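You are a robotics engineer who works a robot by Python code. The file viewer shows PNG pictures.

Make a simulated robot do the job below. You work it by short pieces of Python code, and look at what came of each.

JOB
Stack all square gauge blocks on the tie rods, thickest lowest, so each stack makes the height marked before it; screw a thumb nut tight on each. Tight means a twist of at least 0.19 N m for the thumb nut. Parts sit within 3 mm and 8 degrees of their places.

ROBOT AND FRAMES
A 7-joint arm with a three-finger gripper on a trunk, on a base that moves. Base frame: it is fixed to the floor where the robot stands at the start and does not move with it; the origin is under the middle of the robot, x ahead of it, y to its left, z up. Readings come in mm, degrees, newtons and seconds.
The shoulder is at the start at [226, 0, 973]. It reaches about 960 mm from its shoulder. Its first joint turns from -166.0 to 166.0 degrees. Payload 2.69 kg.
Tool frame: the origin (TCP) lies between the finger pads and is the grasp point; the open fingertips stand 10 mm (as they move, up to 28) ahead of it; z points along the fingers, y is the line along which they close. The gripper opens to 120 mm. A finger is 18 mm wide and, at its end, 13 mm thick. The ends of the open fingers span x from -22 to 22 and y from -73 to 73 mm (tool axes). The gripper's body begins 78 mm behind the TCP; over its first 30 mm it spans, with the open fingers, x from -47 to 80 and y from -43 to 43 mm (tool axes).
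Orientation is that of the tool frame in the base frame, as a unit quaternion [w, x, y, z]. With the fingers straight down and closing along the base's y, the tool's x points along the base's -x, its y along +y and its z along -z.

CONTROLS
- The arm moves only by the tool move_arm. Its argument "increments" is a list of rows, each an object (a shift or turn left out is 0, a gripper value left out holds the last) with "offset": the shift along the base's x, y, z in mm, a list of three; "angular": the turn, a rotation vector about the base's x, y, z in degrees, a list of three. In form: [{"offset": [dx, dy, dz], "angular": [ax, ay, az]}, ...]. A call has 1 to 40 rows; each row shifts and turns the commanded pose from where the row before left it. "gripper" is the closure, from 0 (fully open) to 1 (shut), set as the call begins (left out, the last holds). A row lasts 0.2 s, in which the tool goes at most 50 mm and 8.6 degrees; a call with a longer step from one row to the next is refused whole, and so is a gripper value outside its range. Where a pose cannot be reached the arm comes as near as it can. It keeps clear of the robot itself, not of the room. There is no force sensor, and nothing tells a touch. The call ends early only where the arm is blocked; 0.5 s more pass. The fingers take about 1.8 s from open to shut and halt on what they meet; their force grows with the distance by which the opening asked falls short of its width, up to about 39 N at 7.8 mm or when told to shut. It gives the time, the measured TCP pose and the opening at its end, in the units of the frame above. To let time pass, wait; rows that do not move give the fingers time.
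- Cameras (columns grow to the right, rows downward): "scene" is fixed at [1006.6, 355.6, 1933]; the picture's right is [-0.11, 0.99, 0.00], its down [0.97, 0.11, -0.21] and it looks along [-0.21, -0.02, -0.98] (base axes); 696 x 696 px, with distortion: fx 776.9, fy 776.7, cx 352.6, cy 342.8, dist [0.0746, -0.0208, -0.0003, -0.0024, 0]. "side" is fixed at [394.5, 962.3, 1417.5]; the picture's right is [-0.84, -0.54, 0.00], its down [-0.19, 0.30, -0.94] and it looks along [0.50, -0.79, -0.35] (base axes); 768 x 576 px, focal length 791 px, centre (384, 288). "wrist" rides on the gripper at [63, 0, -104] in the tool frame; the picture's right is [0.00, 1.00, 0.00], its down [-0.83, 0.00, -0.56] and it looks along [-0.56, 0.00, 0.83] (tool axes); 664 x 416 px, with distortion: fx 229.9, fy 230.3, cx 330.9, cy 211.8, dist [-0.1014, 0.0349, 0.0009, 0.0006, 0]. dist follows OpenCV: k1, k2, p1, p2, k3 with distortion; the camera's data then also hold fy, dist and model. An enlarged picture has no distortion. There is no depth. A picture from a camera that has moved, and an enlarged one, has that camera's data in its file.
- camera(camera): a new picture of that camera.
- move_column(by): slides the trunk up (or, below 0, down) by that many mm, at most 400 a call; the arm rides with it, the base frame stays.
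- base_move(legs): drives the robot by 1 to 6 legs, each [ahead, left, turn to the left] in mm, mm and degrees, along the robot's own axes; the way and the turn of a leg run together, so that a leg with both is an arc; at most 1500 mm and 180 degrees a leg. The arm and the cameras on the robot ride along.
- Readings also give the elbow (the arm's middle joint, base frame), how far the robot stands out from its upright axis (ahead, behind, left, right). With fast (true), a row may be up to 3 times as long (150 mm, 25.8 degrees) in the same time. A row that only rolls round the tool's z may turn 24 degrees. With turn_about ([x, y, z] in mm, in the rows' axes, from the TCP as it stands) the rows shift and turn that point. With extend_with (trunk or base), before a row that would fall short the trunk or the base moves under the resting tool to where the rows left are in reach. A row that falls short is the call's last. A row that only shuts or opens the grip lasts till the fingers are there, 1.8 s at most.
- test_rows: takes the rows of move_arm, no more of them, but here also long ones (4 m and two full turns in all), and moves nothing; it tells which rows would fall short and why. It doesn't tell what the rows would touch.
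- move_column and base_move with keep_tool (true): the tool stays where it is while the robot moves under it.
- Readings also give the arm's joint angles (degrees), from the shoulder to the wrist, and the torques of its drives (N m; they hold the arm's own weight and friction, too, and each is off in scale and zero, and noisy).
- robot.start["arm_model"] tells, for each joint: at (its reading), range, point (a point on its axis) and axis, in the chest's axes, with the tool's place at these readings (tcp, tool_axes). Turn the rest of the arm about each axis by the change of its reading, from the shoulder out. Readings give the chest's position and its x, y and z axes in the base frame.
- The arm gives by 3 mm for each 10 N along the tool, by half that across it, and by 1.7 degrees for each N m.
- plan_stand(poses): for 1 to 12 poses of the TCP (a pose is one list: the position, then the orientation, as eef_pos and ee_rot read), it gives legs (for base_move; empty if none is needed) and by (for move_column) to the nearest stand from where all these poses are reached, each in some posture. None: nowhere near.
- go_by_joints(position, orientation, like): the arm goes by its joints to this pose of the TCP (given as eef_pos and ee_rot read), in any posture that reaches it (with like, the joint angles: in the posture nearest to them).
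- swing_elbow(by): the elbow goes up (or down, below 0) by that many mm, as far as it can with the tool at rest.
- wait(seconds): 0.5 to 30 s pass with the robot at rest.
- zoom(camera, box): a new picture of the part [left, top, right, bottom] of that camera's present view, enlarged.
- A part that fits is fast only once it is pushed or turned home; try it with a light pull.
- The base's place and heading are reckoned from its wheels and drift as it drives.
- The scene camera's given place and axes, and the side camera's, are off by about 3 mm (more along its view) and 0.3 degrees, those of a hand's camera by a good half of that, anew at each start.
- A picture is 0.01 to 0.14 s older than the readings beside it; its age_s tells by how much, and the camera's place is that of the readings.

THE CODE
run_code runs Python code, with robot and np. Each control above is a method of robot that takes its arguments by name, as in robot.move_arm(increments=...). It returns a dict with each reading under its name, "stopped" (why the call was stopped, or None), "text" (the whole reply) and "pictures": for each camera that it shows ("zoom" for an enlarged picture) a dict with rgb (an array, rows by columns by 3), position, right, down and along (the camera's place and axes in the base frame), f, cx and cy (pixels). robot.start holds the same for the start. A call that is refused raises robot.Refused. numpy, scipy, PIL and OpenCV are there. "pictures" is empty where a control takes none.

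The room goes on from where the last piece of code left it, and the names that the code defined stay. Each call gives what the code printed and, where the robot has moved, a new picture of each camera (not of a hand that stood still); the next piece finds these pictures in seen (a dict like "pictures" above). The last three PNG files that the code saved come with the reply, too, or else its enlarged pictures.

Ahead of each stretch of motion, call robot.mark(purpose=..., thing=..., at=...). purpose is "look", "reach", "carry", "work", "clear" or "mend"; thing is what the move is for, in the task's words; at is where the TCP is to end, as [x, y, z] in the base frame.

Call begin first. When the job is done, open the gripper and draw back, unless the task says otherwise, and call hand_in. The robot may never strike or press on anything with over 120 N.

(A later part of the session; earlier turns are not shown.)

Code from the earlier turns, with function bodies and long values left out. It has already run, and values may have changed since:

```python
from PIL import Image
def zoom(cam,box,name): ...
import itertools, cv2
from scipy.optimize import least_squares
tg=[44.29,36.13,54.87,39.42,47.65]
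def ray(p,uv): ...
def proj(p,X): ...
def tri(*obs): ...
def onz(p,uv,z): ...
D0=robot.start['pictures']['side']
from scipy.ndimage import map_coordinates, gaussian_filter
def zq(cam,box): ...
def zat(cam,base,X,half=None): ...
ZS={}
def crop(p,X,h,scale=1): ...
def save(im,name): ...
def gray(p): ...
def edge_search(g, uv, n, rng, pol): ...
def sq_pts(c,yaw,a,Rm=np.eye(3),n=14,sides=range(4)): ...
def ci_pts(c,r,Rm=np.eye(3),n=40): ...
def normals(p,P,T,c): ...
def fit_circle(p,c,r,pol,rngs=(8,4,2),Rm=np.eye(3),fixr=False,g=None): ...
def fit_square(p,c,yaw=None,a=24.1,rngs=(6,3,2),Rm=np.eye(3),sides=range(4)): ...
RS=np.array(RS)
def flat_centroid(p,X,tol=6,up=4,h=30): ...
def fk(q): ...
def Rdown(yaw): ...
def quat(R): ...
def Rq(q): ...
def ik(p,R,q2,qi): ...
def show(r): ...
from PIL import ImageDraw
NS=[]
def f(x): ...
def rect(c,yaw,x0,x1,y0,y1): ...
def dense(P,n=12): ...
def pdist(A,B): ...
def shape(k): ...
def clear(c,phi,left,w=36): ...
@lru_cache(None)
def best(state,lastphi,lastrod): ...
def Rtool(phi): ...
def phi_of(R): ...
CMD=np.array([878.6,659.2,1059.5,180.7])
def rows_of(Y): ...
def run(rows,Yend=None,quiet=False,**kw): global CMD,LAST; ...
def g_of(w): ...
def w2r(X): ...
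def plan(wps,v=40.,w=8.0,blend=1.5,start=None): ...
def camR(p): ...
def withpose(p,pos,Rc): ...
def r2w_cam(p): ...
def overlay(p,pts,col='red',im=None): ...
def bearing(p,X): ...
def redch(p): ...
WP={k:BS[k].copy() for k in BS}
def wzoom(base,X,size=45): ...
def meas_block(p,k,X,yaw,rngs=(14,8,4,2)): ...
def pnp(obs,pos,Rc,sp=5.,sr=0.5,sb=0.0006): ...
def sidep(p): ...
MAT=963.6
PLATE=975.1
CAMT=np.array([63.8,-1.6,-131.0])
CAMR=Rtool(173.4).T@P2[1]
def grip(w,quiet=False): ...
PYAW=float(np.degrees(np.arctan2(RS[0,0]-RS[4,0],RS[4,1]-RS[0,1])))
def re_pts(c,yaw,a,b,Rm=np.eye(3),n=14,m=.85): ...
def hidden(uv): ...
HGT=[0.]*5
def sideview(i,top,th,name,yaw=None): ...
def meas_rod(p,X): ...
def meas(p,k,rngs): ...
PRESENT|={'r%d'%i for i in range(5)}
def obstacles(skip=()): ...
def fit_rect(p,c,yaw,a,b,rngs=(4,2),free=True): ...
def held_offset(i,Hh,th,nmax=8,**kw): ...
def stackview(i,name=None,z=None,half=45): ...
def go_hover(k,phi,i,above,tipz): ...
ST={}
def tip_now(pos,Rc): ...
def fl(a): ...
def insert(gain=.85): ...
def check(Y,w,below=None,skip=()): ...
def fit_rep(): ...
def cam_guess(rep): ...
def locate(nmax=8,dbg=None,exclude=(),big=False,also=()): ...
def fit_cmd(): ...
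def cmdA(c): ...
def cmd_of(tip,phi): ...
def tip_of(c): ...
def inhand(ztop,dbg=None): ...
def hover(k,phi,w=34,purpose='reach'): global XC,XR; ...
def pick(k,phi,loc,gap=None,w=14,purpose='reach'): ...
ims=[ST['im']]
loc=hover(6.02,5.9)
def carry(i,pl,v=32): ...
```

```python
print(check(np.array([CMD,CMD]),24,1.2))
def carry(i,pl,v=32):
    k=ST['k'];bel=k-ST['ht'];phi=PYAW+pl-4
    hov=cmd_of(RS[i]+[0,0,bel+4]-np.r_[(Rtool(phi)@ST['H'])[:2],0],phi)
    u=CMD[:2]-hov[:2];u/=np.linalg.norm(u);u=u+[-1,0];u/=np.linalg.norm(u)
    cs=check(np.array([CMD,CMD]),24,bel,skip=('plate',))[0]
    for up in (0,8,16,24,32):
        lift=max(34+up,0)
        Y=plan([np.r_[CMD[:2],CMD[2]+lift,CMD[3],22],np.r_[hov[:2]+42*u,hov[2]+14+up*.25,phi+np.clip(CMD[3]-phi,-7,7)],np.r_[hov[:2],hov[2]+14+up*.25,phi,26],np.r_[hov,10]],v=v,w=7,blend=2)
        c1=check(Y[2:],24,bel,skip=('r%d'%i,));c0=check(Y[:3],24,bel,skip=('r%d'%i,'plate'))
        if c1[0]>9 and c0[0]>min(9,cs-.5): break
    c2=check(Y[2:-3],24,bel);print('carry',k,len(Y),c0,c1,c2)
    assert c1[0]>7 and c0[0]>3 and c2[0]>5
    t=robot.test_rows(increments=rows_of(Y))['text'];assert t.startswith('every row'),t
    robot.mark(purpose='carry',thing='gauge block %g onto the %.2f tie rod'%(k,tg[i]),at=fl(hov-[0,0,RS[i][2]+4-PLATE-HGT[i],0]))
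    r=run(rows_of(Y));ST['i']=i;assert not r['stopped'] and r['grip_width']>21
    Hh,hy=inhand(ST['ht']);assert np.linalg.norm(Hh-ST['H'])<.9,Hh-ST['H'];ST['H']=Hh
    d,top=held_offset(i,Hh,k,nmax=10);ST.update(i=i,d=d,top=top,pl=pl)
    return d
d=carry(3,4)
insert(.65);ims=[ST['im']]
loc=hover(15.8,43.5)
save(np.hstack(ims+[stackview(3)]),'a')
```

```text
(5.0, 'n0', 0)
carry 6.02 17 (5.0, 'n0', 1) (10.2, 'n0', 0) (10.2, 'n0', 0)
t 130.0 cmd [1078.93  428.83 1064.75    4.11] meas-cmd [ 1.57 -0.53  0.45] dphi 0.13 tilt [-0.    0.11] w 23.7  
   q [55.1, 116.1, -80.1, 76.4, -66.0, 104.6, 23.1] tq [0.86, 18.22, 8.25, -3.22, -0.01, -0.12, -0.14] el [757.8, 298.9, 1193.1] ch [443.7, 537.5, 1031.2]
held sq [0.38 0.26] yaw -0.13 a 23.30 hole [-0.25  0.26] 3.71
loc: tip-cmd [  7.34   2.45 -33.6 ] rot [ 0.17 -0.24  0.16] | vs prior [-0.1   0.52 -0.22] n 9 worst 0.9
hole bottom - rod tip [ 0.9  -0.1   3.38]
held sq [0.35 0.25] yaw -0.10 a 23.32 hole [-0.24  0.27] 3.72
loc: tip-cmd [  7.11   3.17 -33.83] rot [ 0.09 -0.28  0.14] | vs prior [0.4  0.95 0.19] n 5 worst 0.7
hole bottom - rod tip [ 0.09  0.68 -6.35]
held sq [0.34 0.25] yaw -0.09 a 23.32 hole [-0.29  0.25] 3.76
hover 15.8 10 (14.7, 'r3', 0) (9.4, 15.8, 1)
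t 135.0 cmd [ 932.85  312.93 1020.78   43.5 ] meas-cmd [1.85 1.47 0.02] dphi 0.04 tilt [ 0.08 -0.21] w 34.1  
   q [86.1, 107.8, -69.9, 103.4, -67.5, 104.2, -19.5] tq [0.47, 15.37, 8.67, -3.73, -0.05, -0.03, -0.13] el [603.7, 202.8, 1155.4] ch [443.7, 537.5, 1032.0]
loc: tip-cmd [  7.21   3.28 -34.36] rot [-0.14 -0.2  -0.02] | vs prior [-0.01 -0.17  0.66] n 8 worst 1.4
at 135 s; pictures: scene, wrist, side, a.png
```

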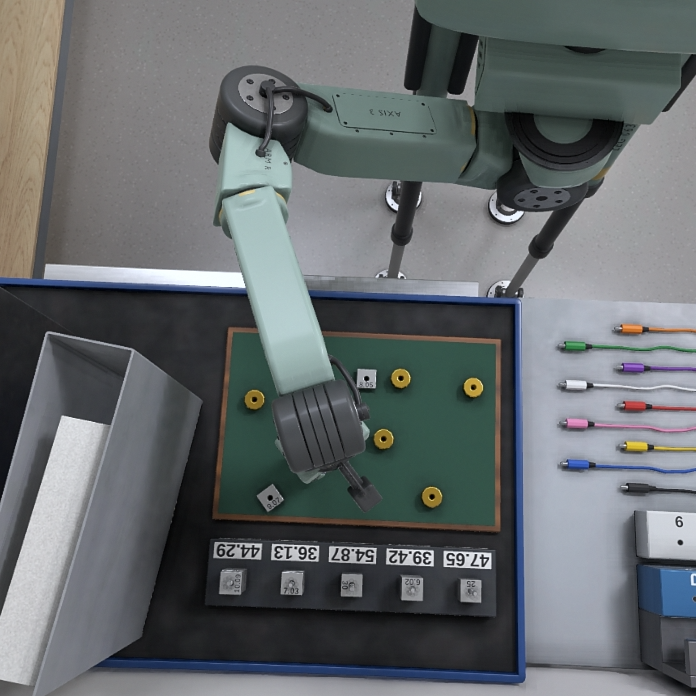

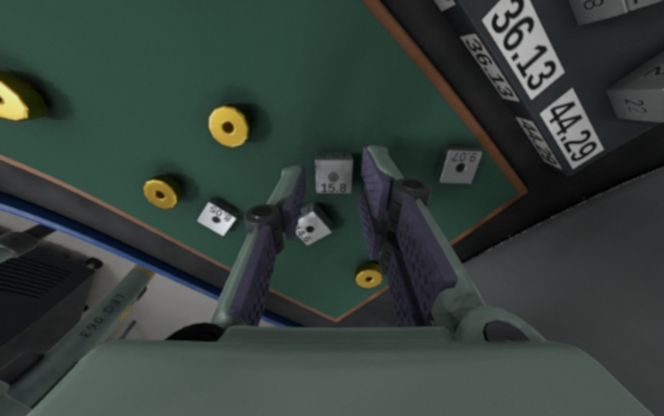

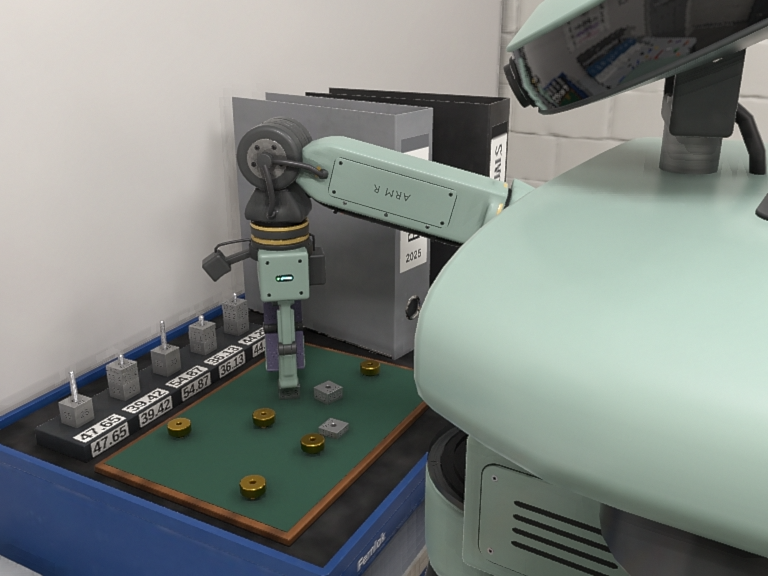

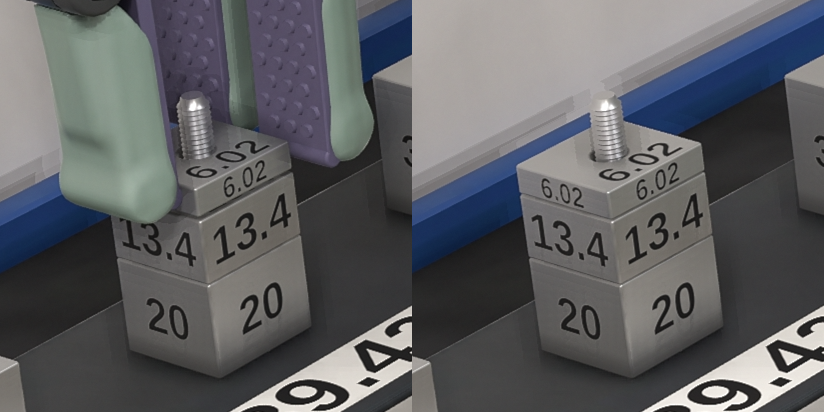

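```python
pick(15.8,43.5,loc)
d=carry(2,4)
insert(.65);ims=[ST['im']]
loc=hover(9.07,42.9)
pick(9.07,42.9,loc,gap=1.3)
d=carry(2,94)
insert(.65);ims.append(ST['im'])
loc=hover(14.6,78.7)
save(np.hstack(ims+[stackview(2)]),'a');import os;os.remove('h.png')
```

```text
loc: tip-cmd [  7.75   3.7  -34.1 ] rot [-0.11 -0.15 -0.12] | vs prior [-0.78  0.55  0.29] n 7 worst 1.0
held sq [-0.83  0.18] yaw -0.11 a 23.99 hole [-1.03  0.3 ] 3.84
picked 15.8 w 24.0 gap 3.26
carry 15.8 13 (14.5, 14.6, 1) (14.4, 'wall', 8) (15.9, 14.6, 0)
t 139.7 cmd [1084.56  361.1  1082.19    4.11] meas-cmd [ 1.54  1.3  -0.19] dphi -0.21 tilt [ 0.12 -0.23] w 24.0  
   q [57.2, 118.0, -83.0, 68.1, -65.9, 105.9, 12.8] tq [0.86, 19.11, 8.28, -3.84, -0.04, -0.09, -0.15] el [751.0, 293.3, 1204.3] ch [443.8, 537.5, 1032.0]
held sq [-0.77 -0.09] yaw -0.06 a 23.98 hole [-1.16  0.27] 3.74
loc: tip-cmd [  6.69   3.6  -33.28] rot [-0.25 -0.3  -0.18] | vs prior [ 0.24 -0.17 -1.26] n 8 worst 0.7
hole bottom - rod tip [0.03 0.83 3.67]
held sq [-0.74 -0.06] yaw -0.03 a 23.92 hole [-1.16  0.27] 3.74
loc: tip-cmd [  6.56   3.73 -33.4 ] rot [-0.25 -0.32 -0.11] | vs prior [ 0.64  0.5  -1.13] n 7 worst 0.8
hole bottom - rod tip [-0.11  0.44 -6.62]
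held sq [-0.78 -0.11] yaw -0.05 a 23.98 hole [-0.75 -0.06] 3.47
hover 9.07 11 (15.9, 'r2', 0) (9.4, 9.07, 1)
t 145.5 cmd [ 997.13  252.77 1013.89   42.9 ] meas-cmd [ 0.77  0.43 -0.79] dphi -0.08 tilt [-0.04  0.11] w 34.4  
   q [78.1, 108.1, -77.0, 84.9, -72.3, 104.0, -31.0] tq [0.69, 18.45, 8.86, -2.13, -0.09, -0.21, -0.11] el [647.9, 214.2, 1152.0] ch [443.7, 537.4, 1032.0]
loc: tip-cmd [  7.17   2.84 -34.4 ] rot [ 0.28 -0.02 -0.14] | vs prior [0.15 0.06 0.02] n 8 worst 0.9
loc: tip-cmd [  6.89   3.16 -33.13] rot [ 0.22  0.   -0.18] | vs prior [-0.22 -0.46 -0.77] n 6 worst 0.8
held sq [0.28 0.25] yaw 0.02 a 23.13 hole [-0.25  0.04] 3.48
picked 9.07 w 24.0 gap 2.57
carry 9.07 14 (16.4, 'plate', 1) (19.9, 'plate', 0) (17.4, 'r2', 7)
t 150.6 cmd [1082.89  361.94 1081.53   94.11] meas-cmd [2.81 1.46 0.77] dphi 0.18 tilt [0. 0.] w 24.0  
   q [55.8, 112.0, -74.5, 68.1, -74.1, 111.7, -75.1] tq [0.75, 19.19, 8.31, -1.96, 0.04, -0.18, -0.09] el [760.8, 285.3, 1175.6] ch [443.7, 537.4, 1032.0]
held sq [-0.2   0.17] yaw -0.05 a 23.96 hole [-0.27  0.13] 3.50
loc: tip-cmd [  8.52   3.19 -33.22] rot [ 0.15 -0.09  0.04] | vs prior [-0.76  0.42 -0.6 ] n 8 worst 0.9
hole bottom - rod tip [1.01 1.   3.78]
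held sq [-0.28  0.09] yaw -0.07 a 23.84 hole [-0.27  0.16] 3.50
loc: tip-cmd [  7.62   3.2  -33.63] rot [ 0.08 -0.04  0.05] | vs prior [-1.41 -0.07 -0.26] n 7 worst 0.8
hole bottom - rod tip [-0.52  0.32 -6.91]
held sq [-0.27  0.1 ] yaw 0.05 a 23.84 hole [-0.35  0.2 ] 3.87
hover 14.6 11 (10.7, 'r2', 0) (9.4, 14.6, 1)
t 156.2 cmd [ 888.11  295.19 1019.82   78.7 ] meas-cmd [1.49 1.71 0.28] dphi 0.18 tilt [-0.25 -0.06] w 34.0  
   q [93.8, 106.9, -67.7, 108.7, -66.2, 104.7, -56.8] tq [1.19, 14.0, 8.57, -3.26, -0.02, -0.2, -0.11] el [559.5, 196.9, 1152.1] ch [444.9, 537.0, 1034.0]
loc: tip-cmd [  8.22   2.81 -34.51] rot [-0.16  0.06  0.07] | vs prior [-0.73  0.31  0.  ] n 3 worst 0.4
at 156 s; pictures: scene, wrist, side, a.png
```

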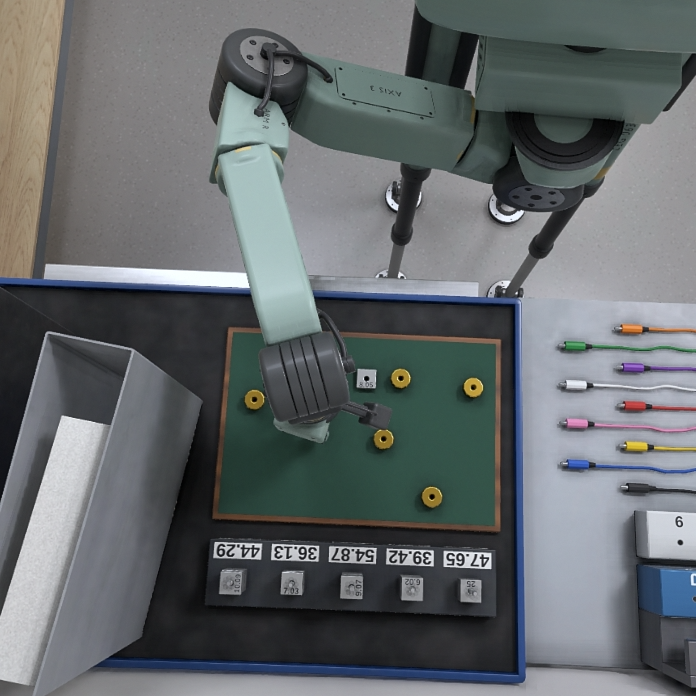

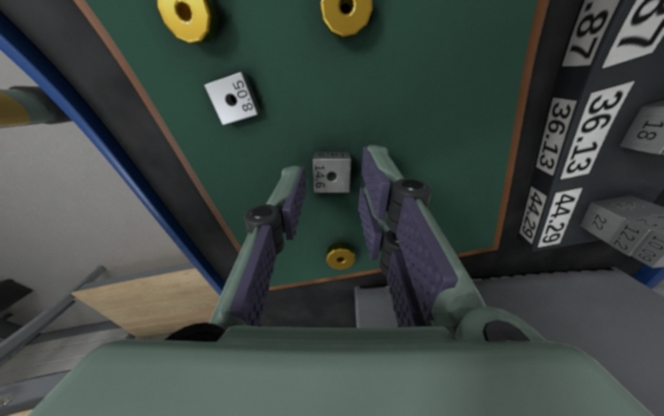

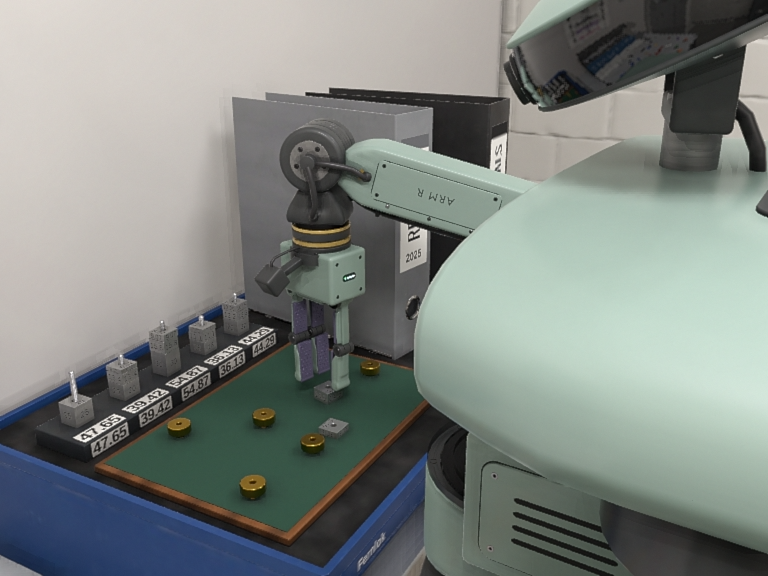

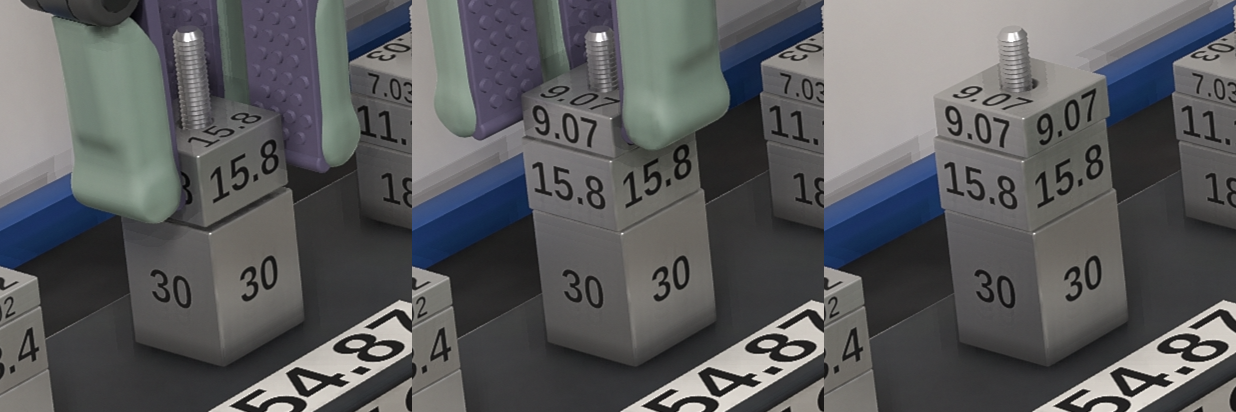

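```python
pick(14.6,78.7,loc,gap=2.2)
d=carry(4,94)
insert(.65);ims=[ST['im']]
loc=hover(8.05,93.1)
pick(8.05,93.1,loc,gap=1.0)
d=carry(4,94)
insert(.65);ims.append(ST['im'])
save(np.hstack(ims+[stackview(4)]),'a');os.remove('h.png')
print(HGT)
```

```text
loc: tip-cmd [  7.79   2.77 -35.63] rot [-0.13  0.07  0.07] | vs prior [-0.22  0.1   0.11] n 2 worst 0.3
held sq [-0.05  0.14] yaw 0.03 a 23.87 hole [-0.14  0.16] 3.47
picked 14.6 w 23.7 gap 1.08
carry 14.6 16 (35.0, 8.05, 0) (35.7, 'r3', 8) (17.1, 'r4', 9)
t 161.4 cmd [1073.03  497.36 1072.92   94.11] meas-cmd [ 0.77  0.64 -0.12] dphi -0.14 tilt [-0.23 -0.25] w 23.7  
   q [49.5, 115.7, -77.4, 79.5, -66.1, 106.1, -57.0] tq [0.82, 18.04, 8.75, -2.96, -0.1, -0.18, -0.08] el [784.3, 316.4, 1196.8] ch [445.0, 537.0, 1034.0]
held sq [-0.01  0.11] yaw 0.02 a 23.86 hole [-0.12  0.09] 3.48
loc: tip-cmd [  7.47   3.15 -33.2 ] rot [-0.06  0.03 -0.22] | vs prior [ 0.61  0.33 -0.4 ] n 9 worst 0.7
hole bottom - rod tip [-0.17  0.97  3.89]
held sq [0.02 0.09] yaw -0.05 a 23.82 hole [-0.13  0.11] 3.48
loc: tip-cmd [  7.55   2.67 -33.31] rot [-0.08  0.1  -0.26] | vs prior [ 1.12  0.38 -0.32] n 7 worst 0.6
hole bottom - rod tip [ 0.02 -0.12 -6.61]
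held sq [-0.01  0.1 ] yaw -0.07 a 23.87 hole [-0.02 -0.13] 3.51
hover 8.05 13 (10.4, 'r4', 0) (9.4, 8.05, 1)
t 167.4 cmd [ 838.43  352.65 1013.43   93.1 ] meas-cmd [0.67 0.35 1.07] dphi 0.06 tilt [ 0.17 -0.16] w 33.8  
   q [98.9, 106.9, -62.4, 122.2, -60.5, 102.7, -61.6] tq [0.53, 12.71, 7.32, -4.66, -0.01, -0.09, -0.1] el [527.1, 197.0, 1154.0] ch [444.4, 536.9, 1031.8]
loc: tip-cmd [  7.64   2.83 -32.17] rot [-0.1   0.01 -0.06] | vs prior [-0.83  1.   -0.36] n 6 worst 0.9
loc: tip-cmd [  8.1    3.03 -33.14] rot [-0.07 -0.08 -0.06] | vs prior [-1.05  0.38  0.63] n 4 worst 1.8
held sq [-0.44  0.15] yaw 0.03 a 23.78 hole [-0.47  0.12] 3.47
picked 8.05 w 23.9 gap 0.03
carry 8.05 16 (12.3, 'n1', 1) (13.3, 'n1', 0) (13.3, 'n1', 0)
t 172.9 cmd [1073.01  497.65 1071.89   94.11] meas-cmd [2.29 1.05 0.91] dphi -0.06 tilt [-0.24 -0.09] w 23.9  
   q [49.6, 116.1, -78.0, 79.4, -65.5, 105.5, -57.5] tq [1.14, 17.64, 7.91, -2.87, -0.12, -0.14, -0.14] el [782.9, 319.3, 1195.5] ch [444.4, 536.9, 1031.9]
held sq [-0.38  0.04] yaw 0.14 a 23.82 hole [-0.42  0.07] 3.51
loc: tip-cmd [  8.36   3.2  -33.35] rot [ 0.02  0.12 -0.09] | vs prior [-0.03 -0.15  0.06] n 9 worst 0.9
hole bottom - rod tip [0.77 0.98 3.76]
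held sq [-0.38 -0.  ] yaw 0.16 a 23.80 hole [-0.38  0.04] 3.49
loc: tip-cmd [  8.01   2.52 -32.13] rot [ 0.02  0.06 -0.05] | vs prior [ 0.55 -0.97 -0.68] n 6 worst 0.5
hole bottom - rod tip [-0.05 -0.32 -5.27]
held sq [-0.36  0.03] yaw -0.06 a 23.85 hole [-0.32  0.33] 3.60
[44.290000000000006, 36.13, 54.87, 39.42, 47.650000000000006]
at 176 s; pictures: scene, wrist, side, a.png
```

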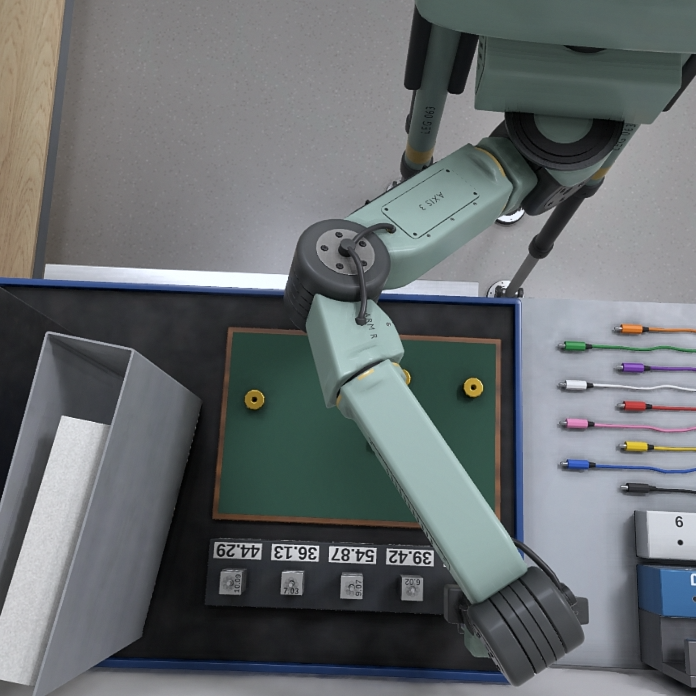

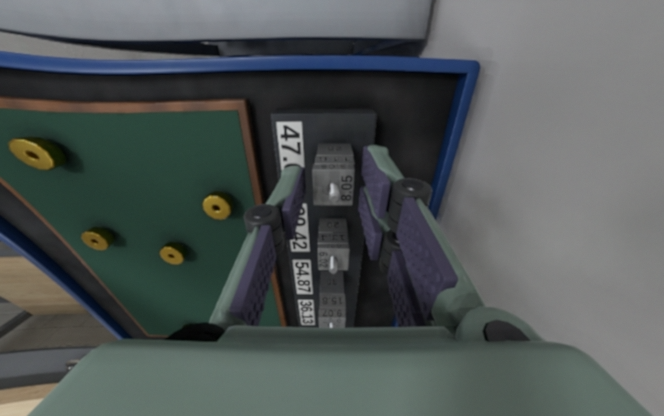

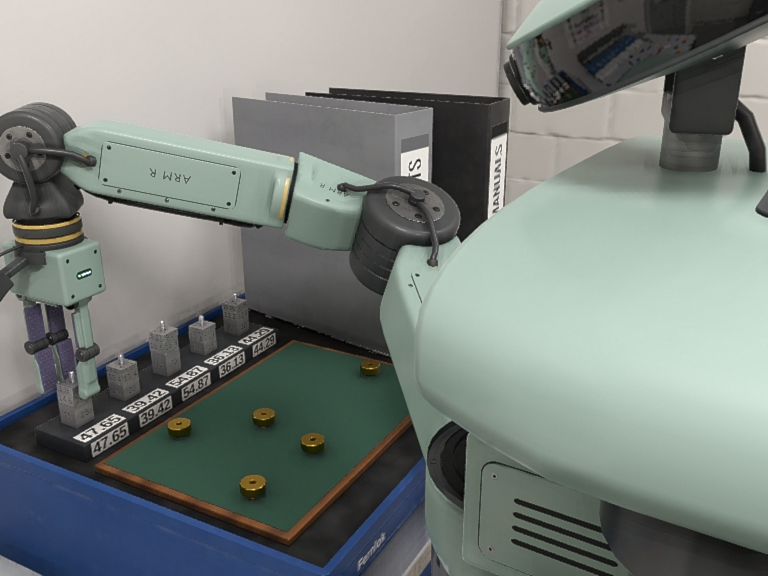

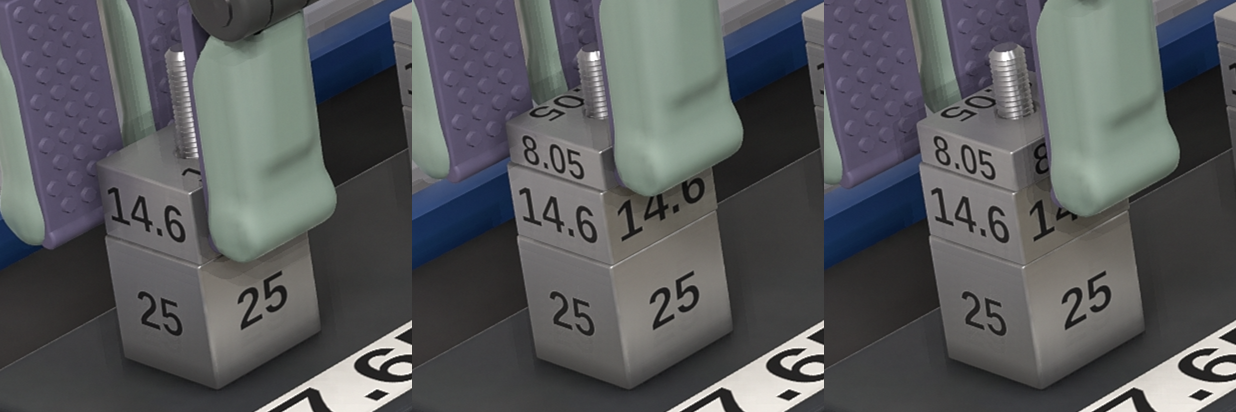

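```python
def pg_pts(c,yaw,a,n=4):
    P=[];T=[]
    for k in range(12):
        t=np.radians(yaw+30*k);e=np.array([np.cos(t),np.sin(t),0]);f=np.array([-e[1],e[0],0])
        for s in np.linspace(-.7,.7,n): P.append(c+e*a+f*s*a*np.tan(np.pi/12));T.append(f)
    return np.array(P),np.array(T)
def fit_pg(p,c,a=11.9,g=None,yaw=None,rngs=(4,3,2),mask=None):
    g=redch(p) if g is None else g;res=[]
    for y0 in ([yaw] if yaw is not None else (0,10,20)):
        cc=np.array(c,float);yw=y0;aa=a
        for rng in rngs:
            P,T=pg_pts(cc,yw,aa);uv,n=normals(p,P,T,cc);q,w=edge_search(g,uv,n,rng,1)
            m=np.ones(len(P)) if mask is None else mask(P-cc)
            f=lambda x:m*((proj(p,pg_pts(cc+[x[0],x[1],0],yw+x[2],aa+x[3])[0])-q)*n).sum(1)
            s=least_squares(f,np.zeros(4),loss='cauchy',f_scale=.5);cc=cc+[s.x[0],s.x[1],0];yw+=s.x[2];aa+=s.x[3]
        res.append((s.cost,cc,yw%30,aa))
    return min(res,key=lambda a:a[0])
NY={}
for j in range(5):
    cost,c,yw,a=fit_pg(ZS['n%d'%j],NS[j]);NY['n%d'%j]=yw;print(j,c-NS[j],round(yw,1),round(a,2),round(cost,1))
XC,res=fit_cmd();print(XC,res.std(0))
p=sidep(zat('side',D0,NS[2]));c=NS[2]
pts=np.vstack([ci_pts(c,12.2,n=24)[0],ci_pts(c-[0,0,10],12.2,n=24)[0],ci_pts(np.r_[c[:2],MAT],7,n=24)[0]])
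im=Image.fromarray(crop(p,c,100,4));d_=ImageDraw.Draw(im)
for n_,X in enumerate(pts):
    u,v=(proj(p,X)[0]-proj(p,c)[0]+100)*4;d_.ellipse([u-1.5,v-1.5,u+1.5,v+1.5],fill=['red','cyan','white'][n_//24])
im.save('a.png')
```

```text
0 [0.02 0.06 0.  ] 5.4 11.87 4.8
1 [0.02 0.02 0.  ] 26.9 11.89 3.5
2 [ 0.01 -0.02  0.  ] 2.0 11.89 3.8
3 [-0.02 -0.04  0.  ] 1.2 11.86 3.5
4 [ 0.02 -0.01  0.  ] 28.9 11.92 3.9
[  7.41   3.   -33.24  -0.72   0.08   0.1   -0.12   0.24  -0.01] [0.5  0.69 0.63]
at 176 s; pictures: a.png
```

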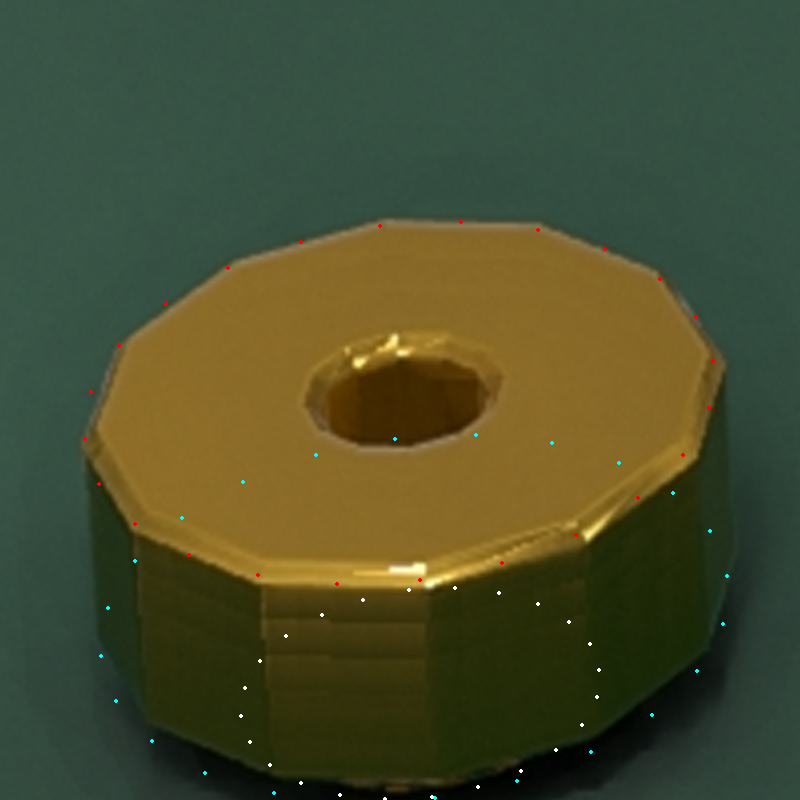

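```python
NH=13.9
for j in range(5): WP['n%d'%j][2]=MAT+NH-.2
AXT=np.array([.72,-.1,0])
def nut_inhand(ht,dbg=None,c0=None):
    p=zq('wrist',[277,155,388,224]);F=np.diag([1.,-1,-1]);p=withpose(p,F@CAMT,F@CAMR)
    rgb=p['rgb'].astype(float);g=gaussian_filter(rgb[...,0]-.8*rgb[...,2],.8)
    c,r_,e=fit_circle(p,np.array([.7,.1,ht]) if c0 is None else F@c0,12.0,1,rngs=(20,10,5),g=g,fixr=True)
    cost,c,yw,a=fit_pg(p,c,g=g,rngs=(5,3,2))
    yw=(yw+15)%30-15
    print('nut in hand',c[:2],'yaw %.1f a %.2f cost %.1f'%(yw,a,cost))
    if dbg: overlay(p,np.vstack([pg_pts(c,yw,a)[0],ci_pts(c,3.7,n=12)[0]])).save(dbg+'.png')
    return F@c,yw
def pick_nut(k,loc,gap=3.3,w=14,purpose='reach'):
    tip,Rt=tip_now(*loc[:2]);d=np.r_[WP[k][:2],MAT+gap]-(tip+Rt@AXT)
    assert np.linalg.norm(d[:2])<4,d
    goal=CMD+np.r_[d*[.7,.7,1],0]
    robot.mark(purpose=purpose,thing='thumb nut',at=fl(goal))
    r=run(rows_of(plan([np.r_[goal[:2],CMD[2]-6,goal[3]],np.r_[goal[:2],goal[2]+4,goal[3]],np.r_[goal,6]],v=14,blend=1.2)),quiet=True);assert not r['stopped']
    r=grip(w,quiet=True);PRESENT.discard(k)
    pos,Rc,base=locate(nmax=7);tip,Rt=tip_now(pos,Rc);ht=MAT+NH-.2-tip[2]
    Hh,hy=nut_inhand(ht,'h');print('picked',k,'w',r['grip_width'],'gap %.2f'%(tip[2]-MAT))
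    assert 20<r['grip_width']<26 and np.linalg.norm(Hh[:2])<2.5
    ST.update(k=k,ht=ht,H=Hh,hy=hy,w=r['grip_width'])
loc=hover('n4',178.9)
pick_nut('n4',loc)
save(crop(sidep(zat('side',D0,WP['n4']+[0,0,10])),WP['n4'],200,1.3),'a')
```

```text
hover n4 17 (10.2, 'r4', 0) (9.1, 'n4', 1)
t 179.3 cmd [ 973.27  445.53 1018.61  178.9 ] meas-cmd [1.23 1.37 0.29] dphi -0.16 tilt [ 0.11 -0.  ] w 34.5  
   q [68.7, 105.9, -68.3, 105.6, -68.2, 105.5, -135.0] tq [1.26, 14.81, 8.65, -2.84, -0.03, -0.22, -0.14] el [702.3, 231.0, 1144.1] ch [445.1, 537.1, 1033.8]
loc: tip-cmd [  8.47   3.72 -33.49] rot [ 0.01 -0.19 -0.23] | vs prior [ 0.48 -0.36 -0.49] n 5 worst 0.8
loc: tip-cmd [  9.29   3.84 -33.05] rot [ 0.04 -0.09 -0.26] | vs prior [ 0.11  0.01 -0.86] n 4 worst 0.4
nut in hand [ 1.64 -0.16] yaw -3.5 a 12.00 cost 7.4
picked n4 w 23.0 gap 3.74
at 182 s; pictures: scene, wrist, side, h.png, a.png
```

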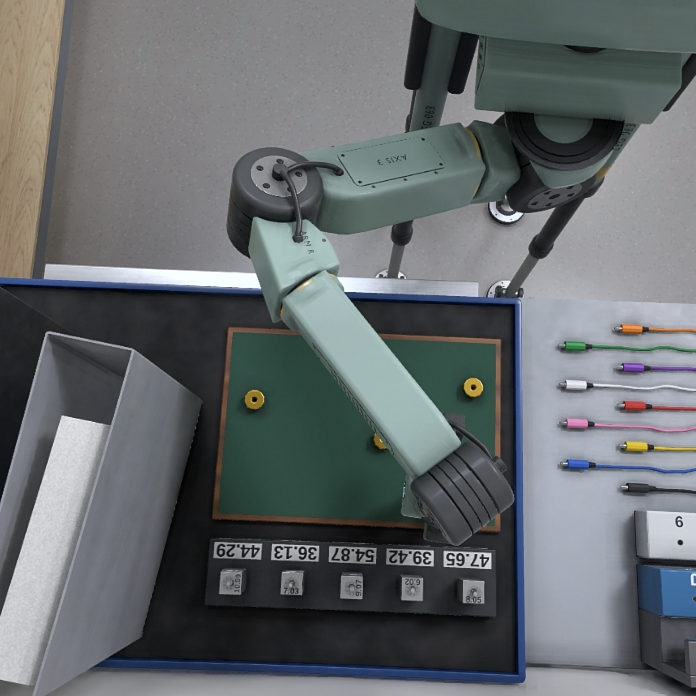

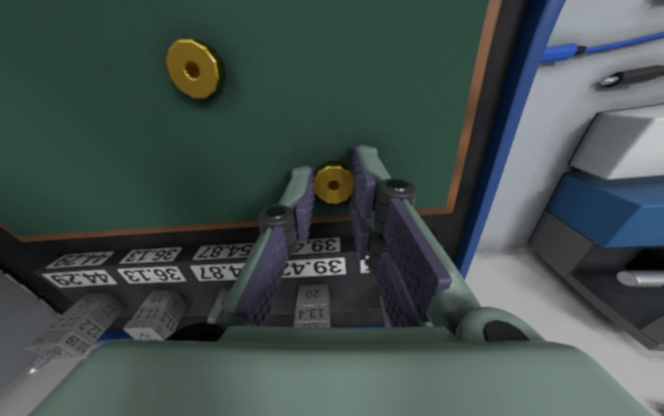

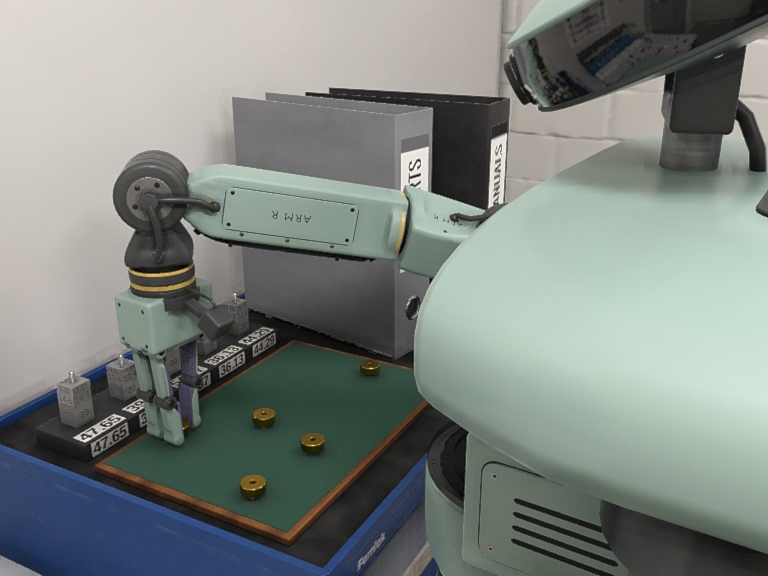

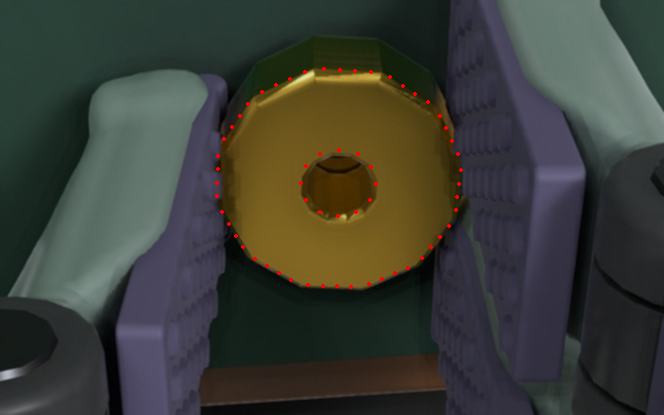

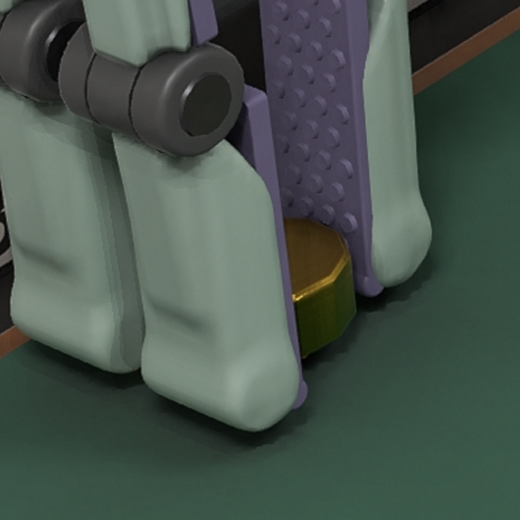

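```python
def carry_nut(i,phi,v=32):
    bel=NH-.2-ST['ht']
    hov=cmd_of(RS[i]+[0,0,bel+3]-np.r_[(Rtool(phi)@ST['H'])[:2],0],phi)
    u=CMD[:2]-hov[:2];u/=np.linalg.norm(u);u=u+[-1,0];u/=np.linalg.norm(u)
    cs=check(np.array([CMD,CMD]),24,bel,skip=('plate',))[0]
    for up in (0,8,16,24,32):
        lift=max(34+up,0)
        Y=plan([np.r_[CMD[:2],CMD[2]+lift,CMD[3],22],np.r_[hov[:2]+42*u,hov[2]+14+up*.25,phi+np.clip(CMD[3]-phi,-7,7)],np.r_[hov[:2],hov[2]+14+up*.25,phi,26],np.r_[hov,10]],v=v,w=7,blend=2)
        c1=check(Y[2:],24,bel,skip=('r%d'%i,));c0=check(Y[:3],24,bel,skip=('r%d'%i,'plate'))
        if c1[0]>9 and c0[0]>min(9,cs-.5): break
    c2=check(Y[2:-3],24,bel);print('carry',len(Y),c0,c1,c2)
    assert c1[0]>7 and c0[0]>3 and c2[0]>5
    t=robot.test_rows(increments=rows_of(Y))['text'];assert t.startswith('every row'),t
    robot.mark(purpose='carry',thing='thumb nut onto the %.2f tie rod'%tg[i],at=fl(hov-[0,0,5,0]))
    r=run(rows_of(Y));ST['i']=i;assert not r['stopped'] and r['grip_width']>21
    print([l for l in r['text'].split('\n') if 'joints allow' in l])
    Hh,hy=nut_inhand(ST['ht'],c0=ST['H']);assert np.linalg.norm(Hh-ST['H'])<.9,Hh-ST['H'];ST['H']=Hh
    d,top=held_offset(i,Hh,NH-.2,nmax=10);ST.update(i=i,d=d,top=top)
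    return d
def nutview(i,top=None,name=None,half=28,sc=2):
    X=RS[i];p=sidep(zat('side',D0,X));im=Image.fromarray(crop(p,X,int(half*4.6),sc))
    if top is not None:
        d_=ImageDraw.Draw(im)
        for Xp in np.vstack([ci_pts(top,12.2,n=24)[0],ci_pts(top-[0,0,NH-.2],6.5,n=12)[0]]):
            u,v=(proj(p,Xp)[0]-proj(p,X)[0]+int(half*4.6))*sc;d_.ellipse([u-1,v-1,u+1,v+1],fill='red')
    im=np.array(im)
    if name: save(im,name)
    return im
d=carry_nut(4,197)
nutview(4,ST['top'],'a');
```

```text
carry 11 (32.7, 'plate', 1) (34.2, 'plate', 0) (15.7, 'r4', 4)
t 184.0 cmd [1073.9   496.49 1074.57  197.  ] meas-cmd [1.9  0.51 0.83] dphi -0.32 tilt [0.08 0.24] w 23.0  
   q [48.6, 112.4, -73.5, 79.0, -69.7, 109.1, -158.9] tq [0.48, 17.96, 8.25, -2.57, -0.01, -0.04, -0.2] el [788.9, 320.1, 1179.2] ch [443.9, 537.8, 1033.3]
["joints allow a turn about the tool's z of: [330.0, -10.0]"]
nut in hand [ 1.38 -0.16] yaw -0.3 a 11.85 cost 7.3
loc: tip-cmd [  8.78   3.93 -33.28] rot [ 0.27 -0.03 -0.26] | vs prior [ 0.03  0.33 -0.91] n 5 worst 1.4
hole bottom - rod tip [0.74 0.73 2.8 ]
at 184 s; pictures: scene, wrist, side, a.png
```

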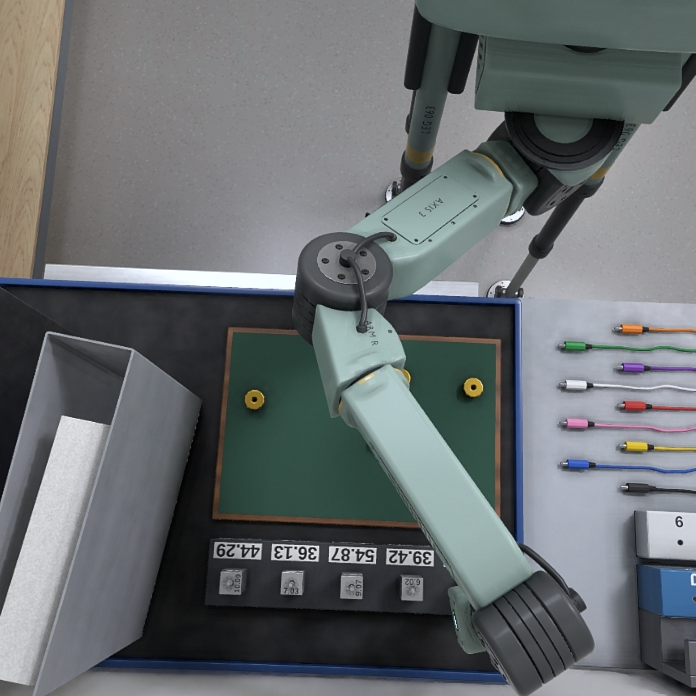

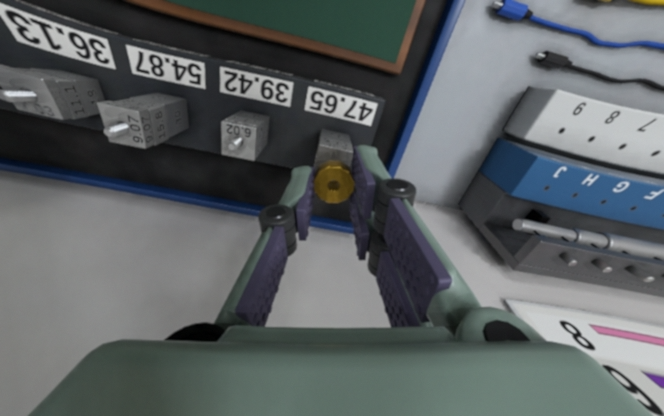

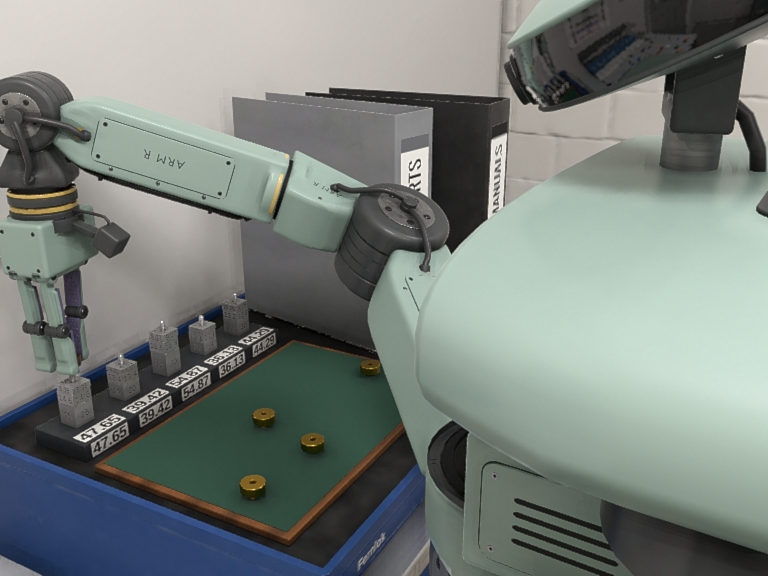

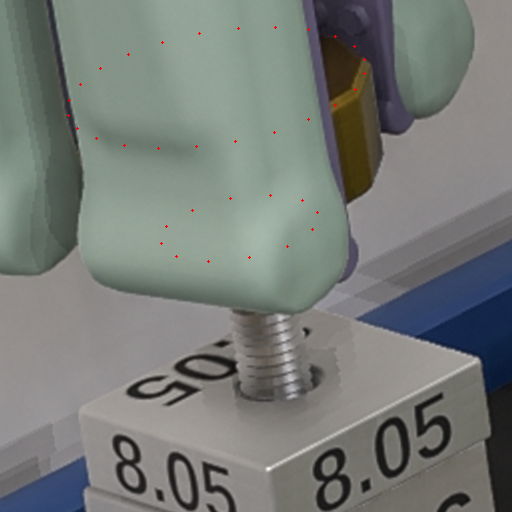

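```python
def sidez(i): return sidep(zat('side',D0,RS[i]+[0,0,10]))
def shift(p0,p1,X,h=40):
    a=crop(p0,X,h).astype(np.float32).mean(2);b=crop(p1,X,h+45).astype(np.float32).mean(2)
    m=cv2.matchTemplate(b,a,cv2.TM_CCOEFF_NORMED);j,i_=np.unravel_index(m.argmax(),m.shape)
    sub=lambda l,c,r:.5*(l-r)/(l-2*c+r)
    duv=np.array([i_-45+sub(*m[j,i_-1:i_+2]),j-45+sub(*m[j-1:j+2,i_])])
    v=X-p0['position'];e=np.cross(v,[0,0,1]);e/=np.linalg.norm(e)
    J=np.stack([proj(p0,X+e)[0]-proj(p0,X)[0],proj(p0,X+[0,0,1])[0]-proj(p0,X)[0]],1)
    return np.linalg.solve(J,duv),m.max()
s0=sidez(4)
robot.mark(purpose='work',thing='thumb nut on the 47.65 tie rod',at=fl(CMD-[0,0,5.5,0]))
r=run(rows_of(plan([np.r_[CMD+[-.45,-.45,-1.5,0],2],np.r_[CMD+[-.45,-.45,-5.5,0],1.6]],blend=1)))
s1=sidez(4);print('side shift (lateral,z)',shift(s0,s1,RS[4]+[-8,14,14]))
Hh,hy=nut_inhand(ST['ht'],c0=ST['H']);d,top=held_offset(4,Hh,NH-.2,nmax=10)
nutview(4,top,'a');
```

```text
t 185.0 cmd [1073.45  496.04 1069.07  197.  ] meas-cmd [ 0.75  1.46 -0.77] dphi -0.32 tilt [0.08 0.24] w 23.0  
   q [49.0, 111.9, -73.7, 80.0, -70.0, 108.6, -158.6] tq [1.35, 17.81, 8.6, -2.28, 0.05, -0.11, -0.13] el [787.9, 313.7, 1174.6] ch [444.0, 537.8, 1033.3]
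side shift (lateral,z) (array([ 0.46, -6.17]), np.float32(0.99453276))
nut in hand [ 1.32 -0.36] yaw -2.2 a 11.91 cost 8.2
loc: tip-cmd [  8.75   4.   -34.11] rot [ 0.17  0.   -0.26] | vs prior [1.32 0.29 0.13] n 4 worst 0.7
hole bottom - rod tip [ 0.26  0.55 -3.53]
at 185 s; pictures: scene, wrist, side, a.png
```

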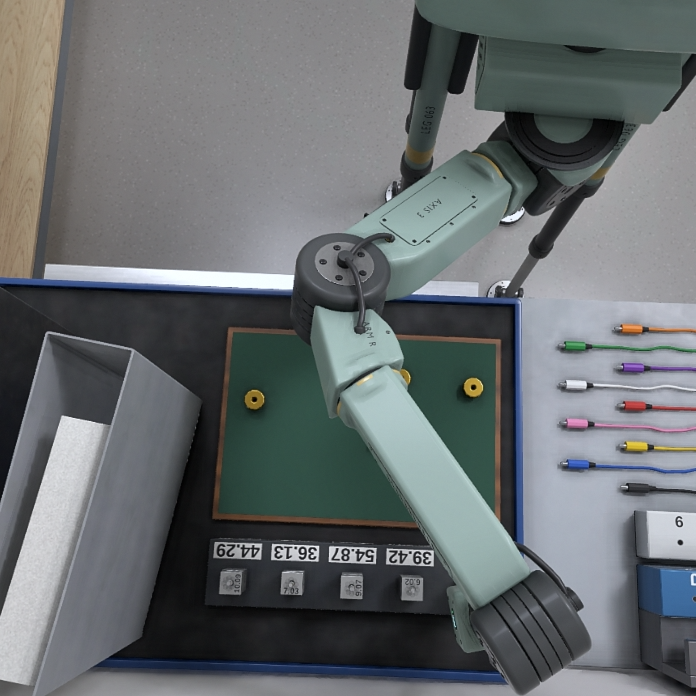

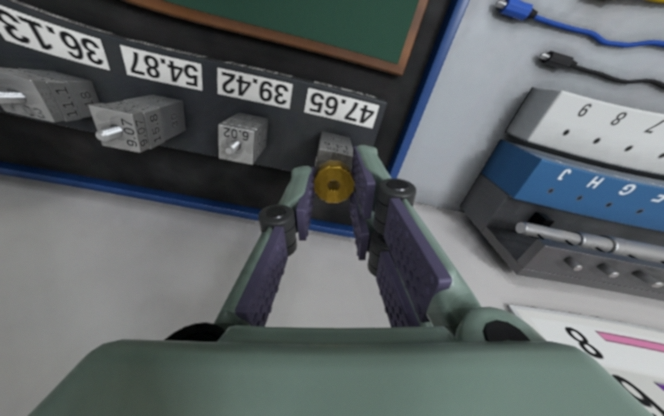

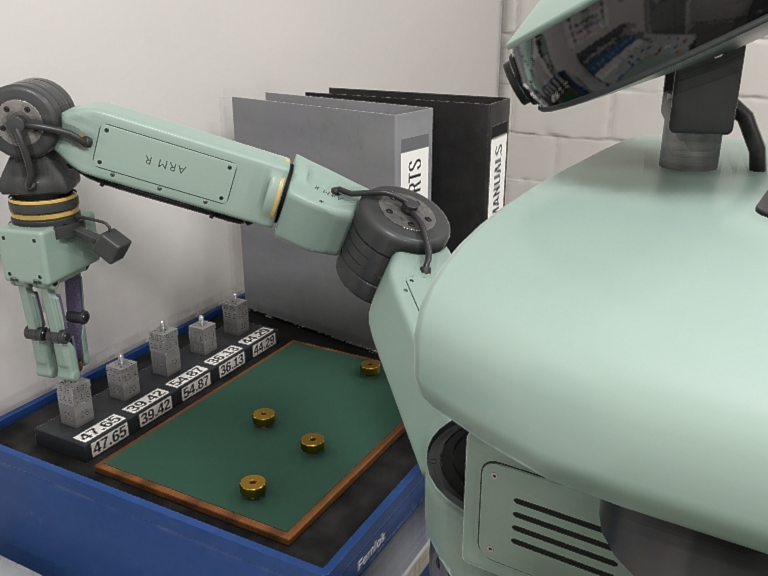

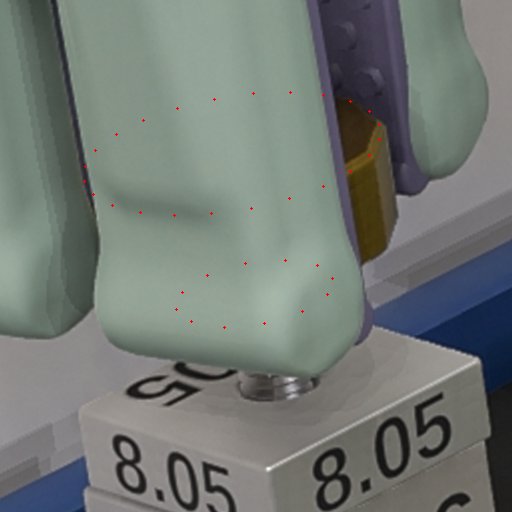

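```python
r=run(rows_of(plan([np.r_[CMD+[0,0,-2.5,0],1.3]],blend=1)))
s2=sidez(4);print('side shift (lateral,z)',shift(s1,s2,RS[4]+[-8,14,8]))
Hh,hy=nut_inhand(ST['ht'],c0=ST['H']);d,top=held_offset(4,Hh,NH-.2,nmax=10)
nutview(4,top,'a');
```

```text
t 185.7 cmd [1073.45  496.04 1066.57  197.  ] meas-cmd [1.15 0.76 1.83] dphi -0.32 tilt [0.08 0.24] w 23.0  
   q [49.0, 111.8, -73.7, 80.1, -70.0, 108.5, -158.5] tq [-0.33, 17.84, 8.26, -1.56, 0.08, -0.25, -0.17] el [790.2, 313.7, 1177.5] ch [443.9, 537.8, 1033.3]
side shift (lateral,z) (array([-0.01, -1.1 ]), np.float32(0.99574673))
nut in hand [ 1.39 -0.17] yaw 0.8 a 11.92 cost 8.4
loc: tip-cmd [  8.69   4.13 -32.64] rot [ 0.14 -0.03 -0.33] | vs prior [ 0.95 -0.24 -0.63] n 5 worst 0.6
hole bottom - rod tip [ 0.19  0.48 -4.56]
at 186 s; pictures: scene, wrist, side, a.png
```

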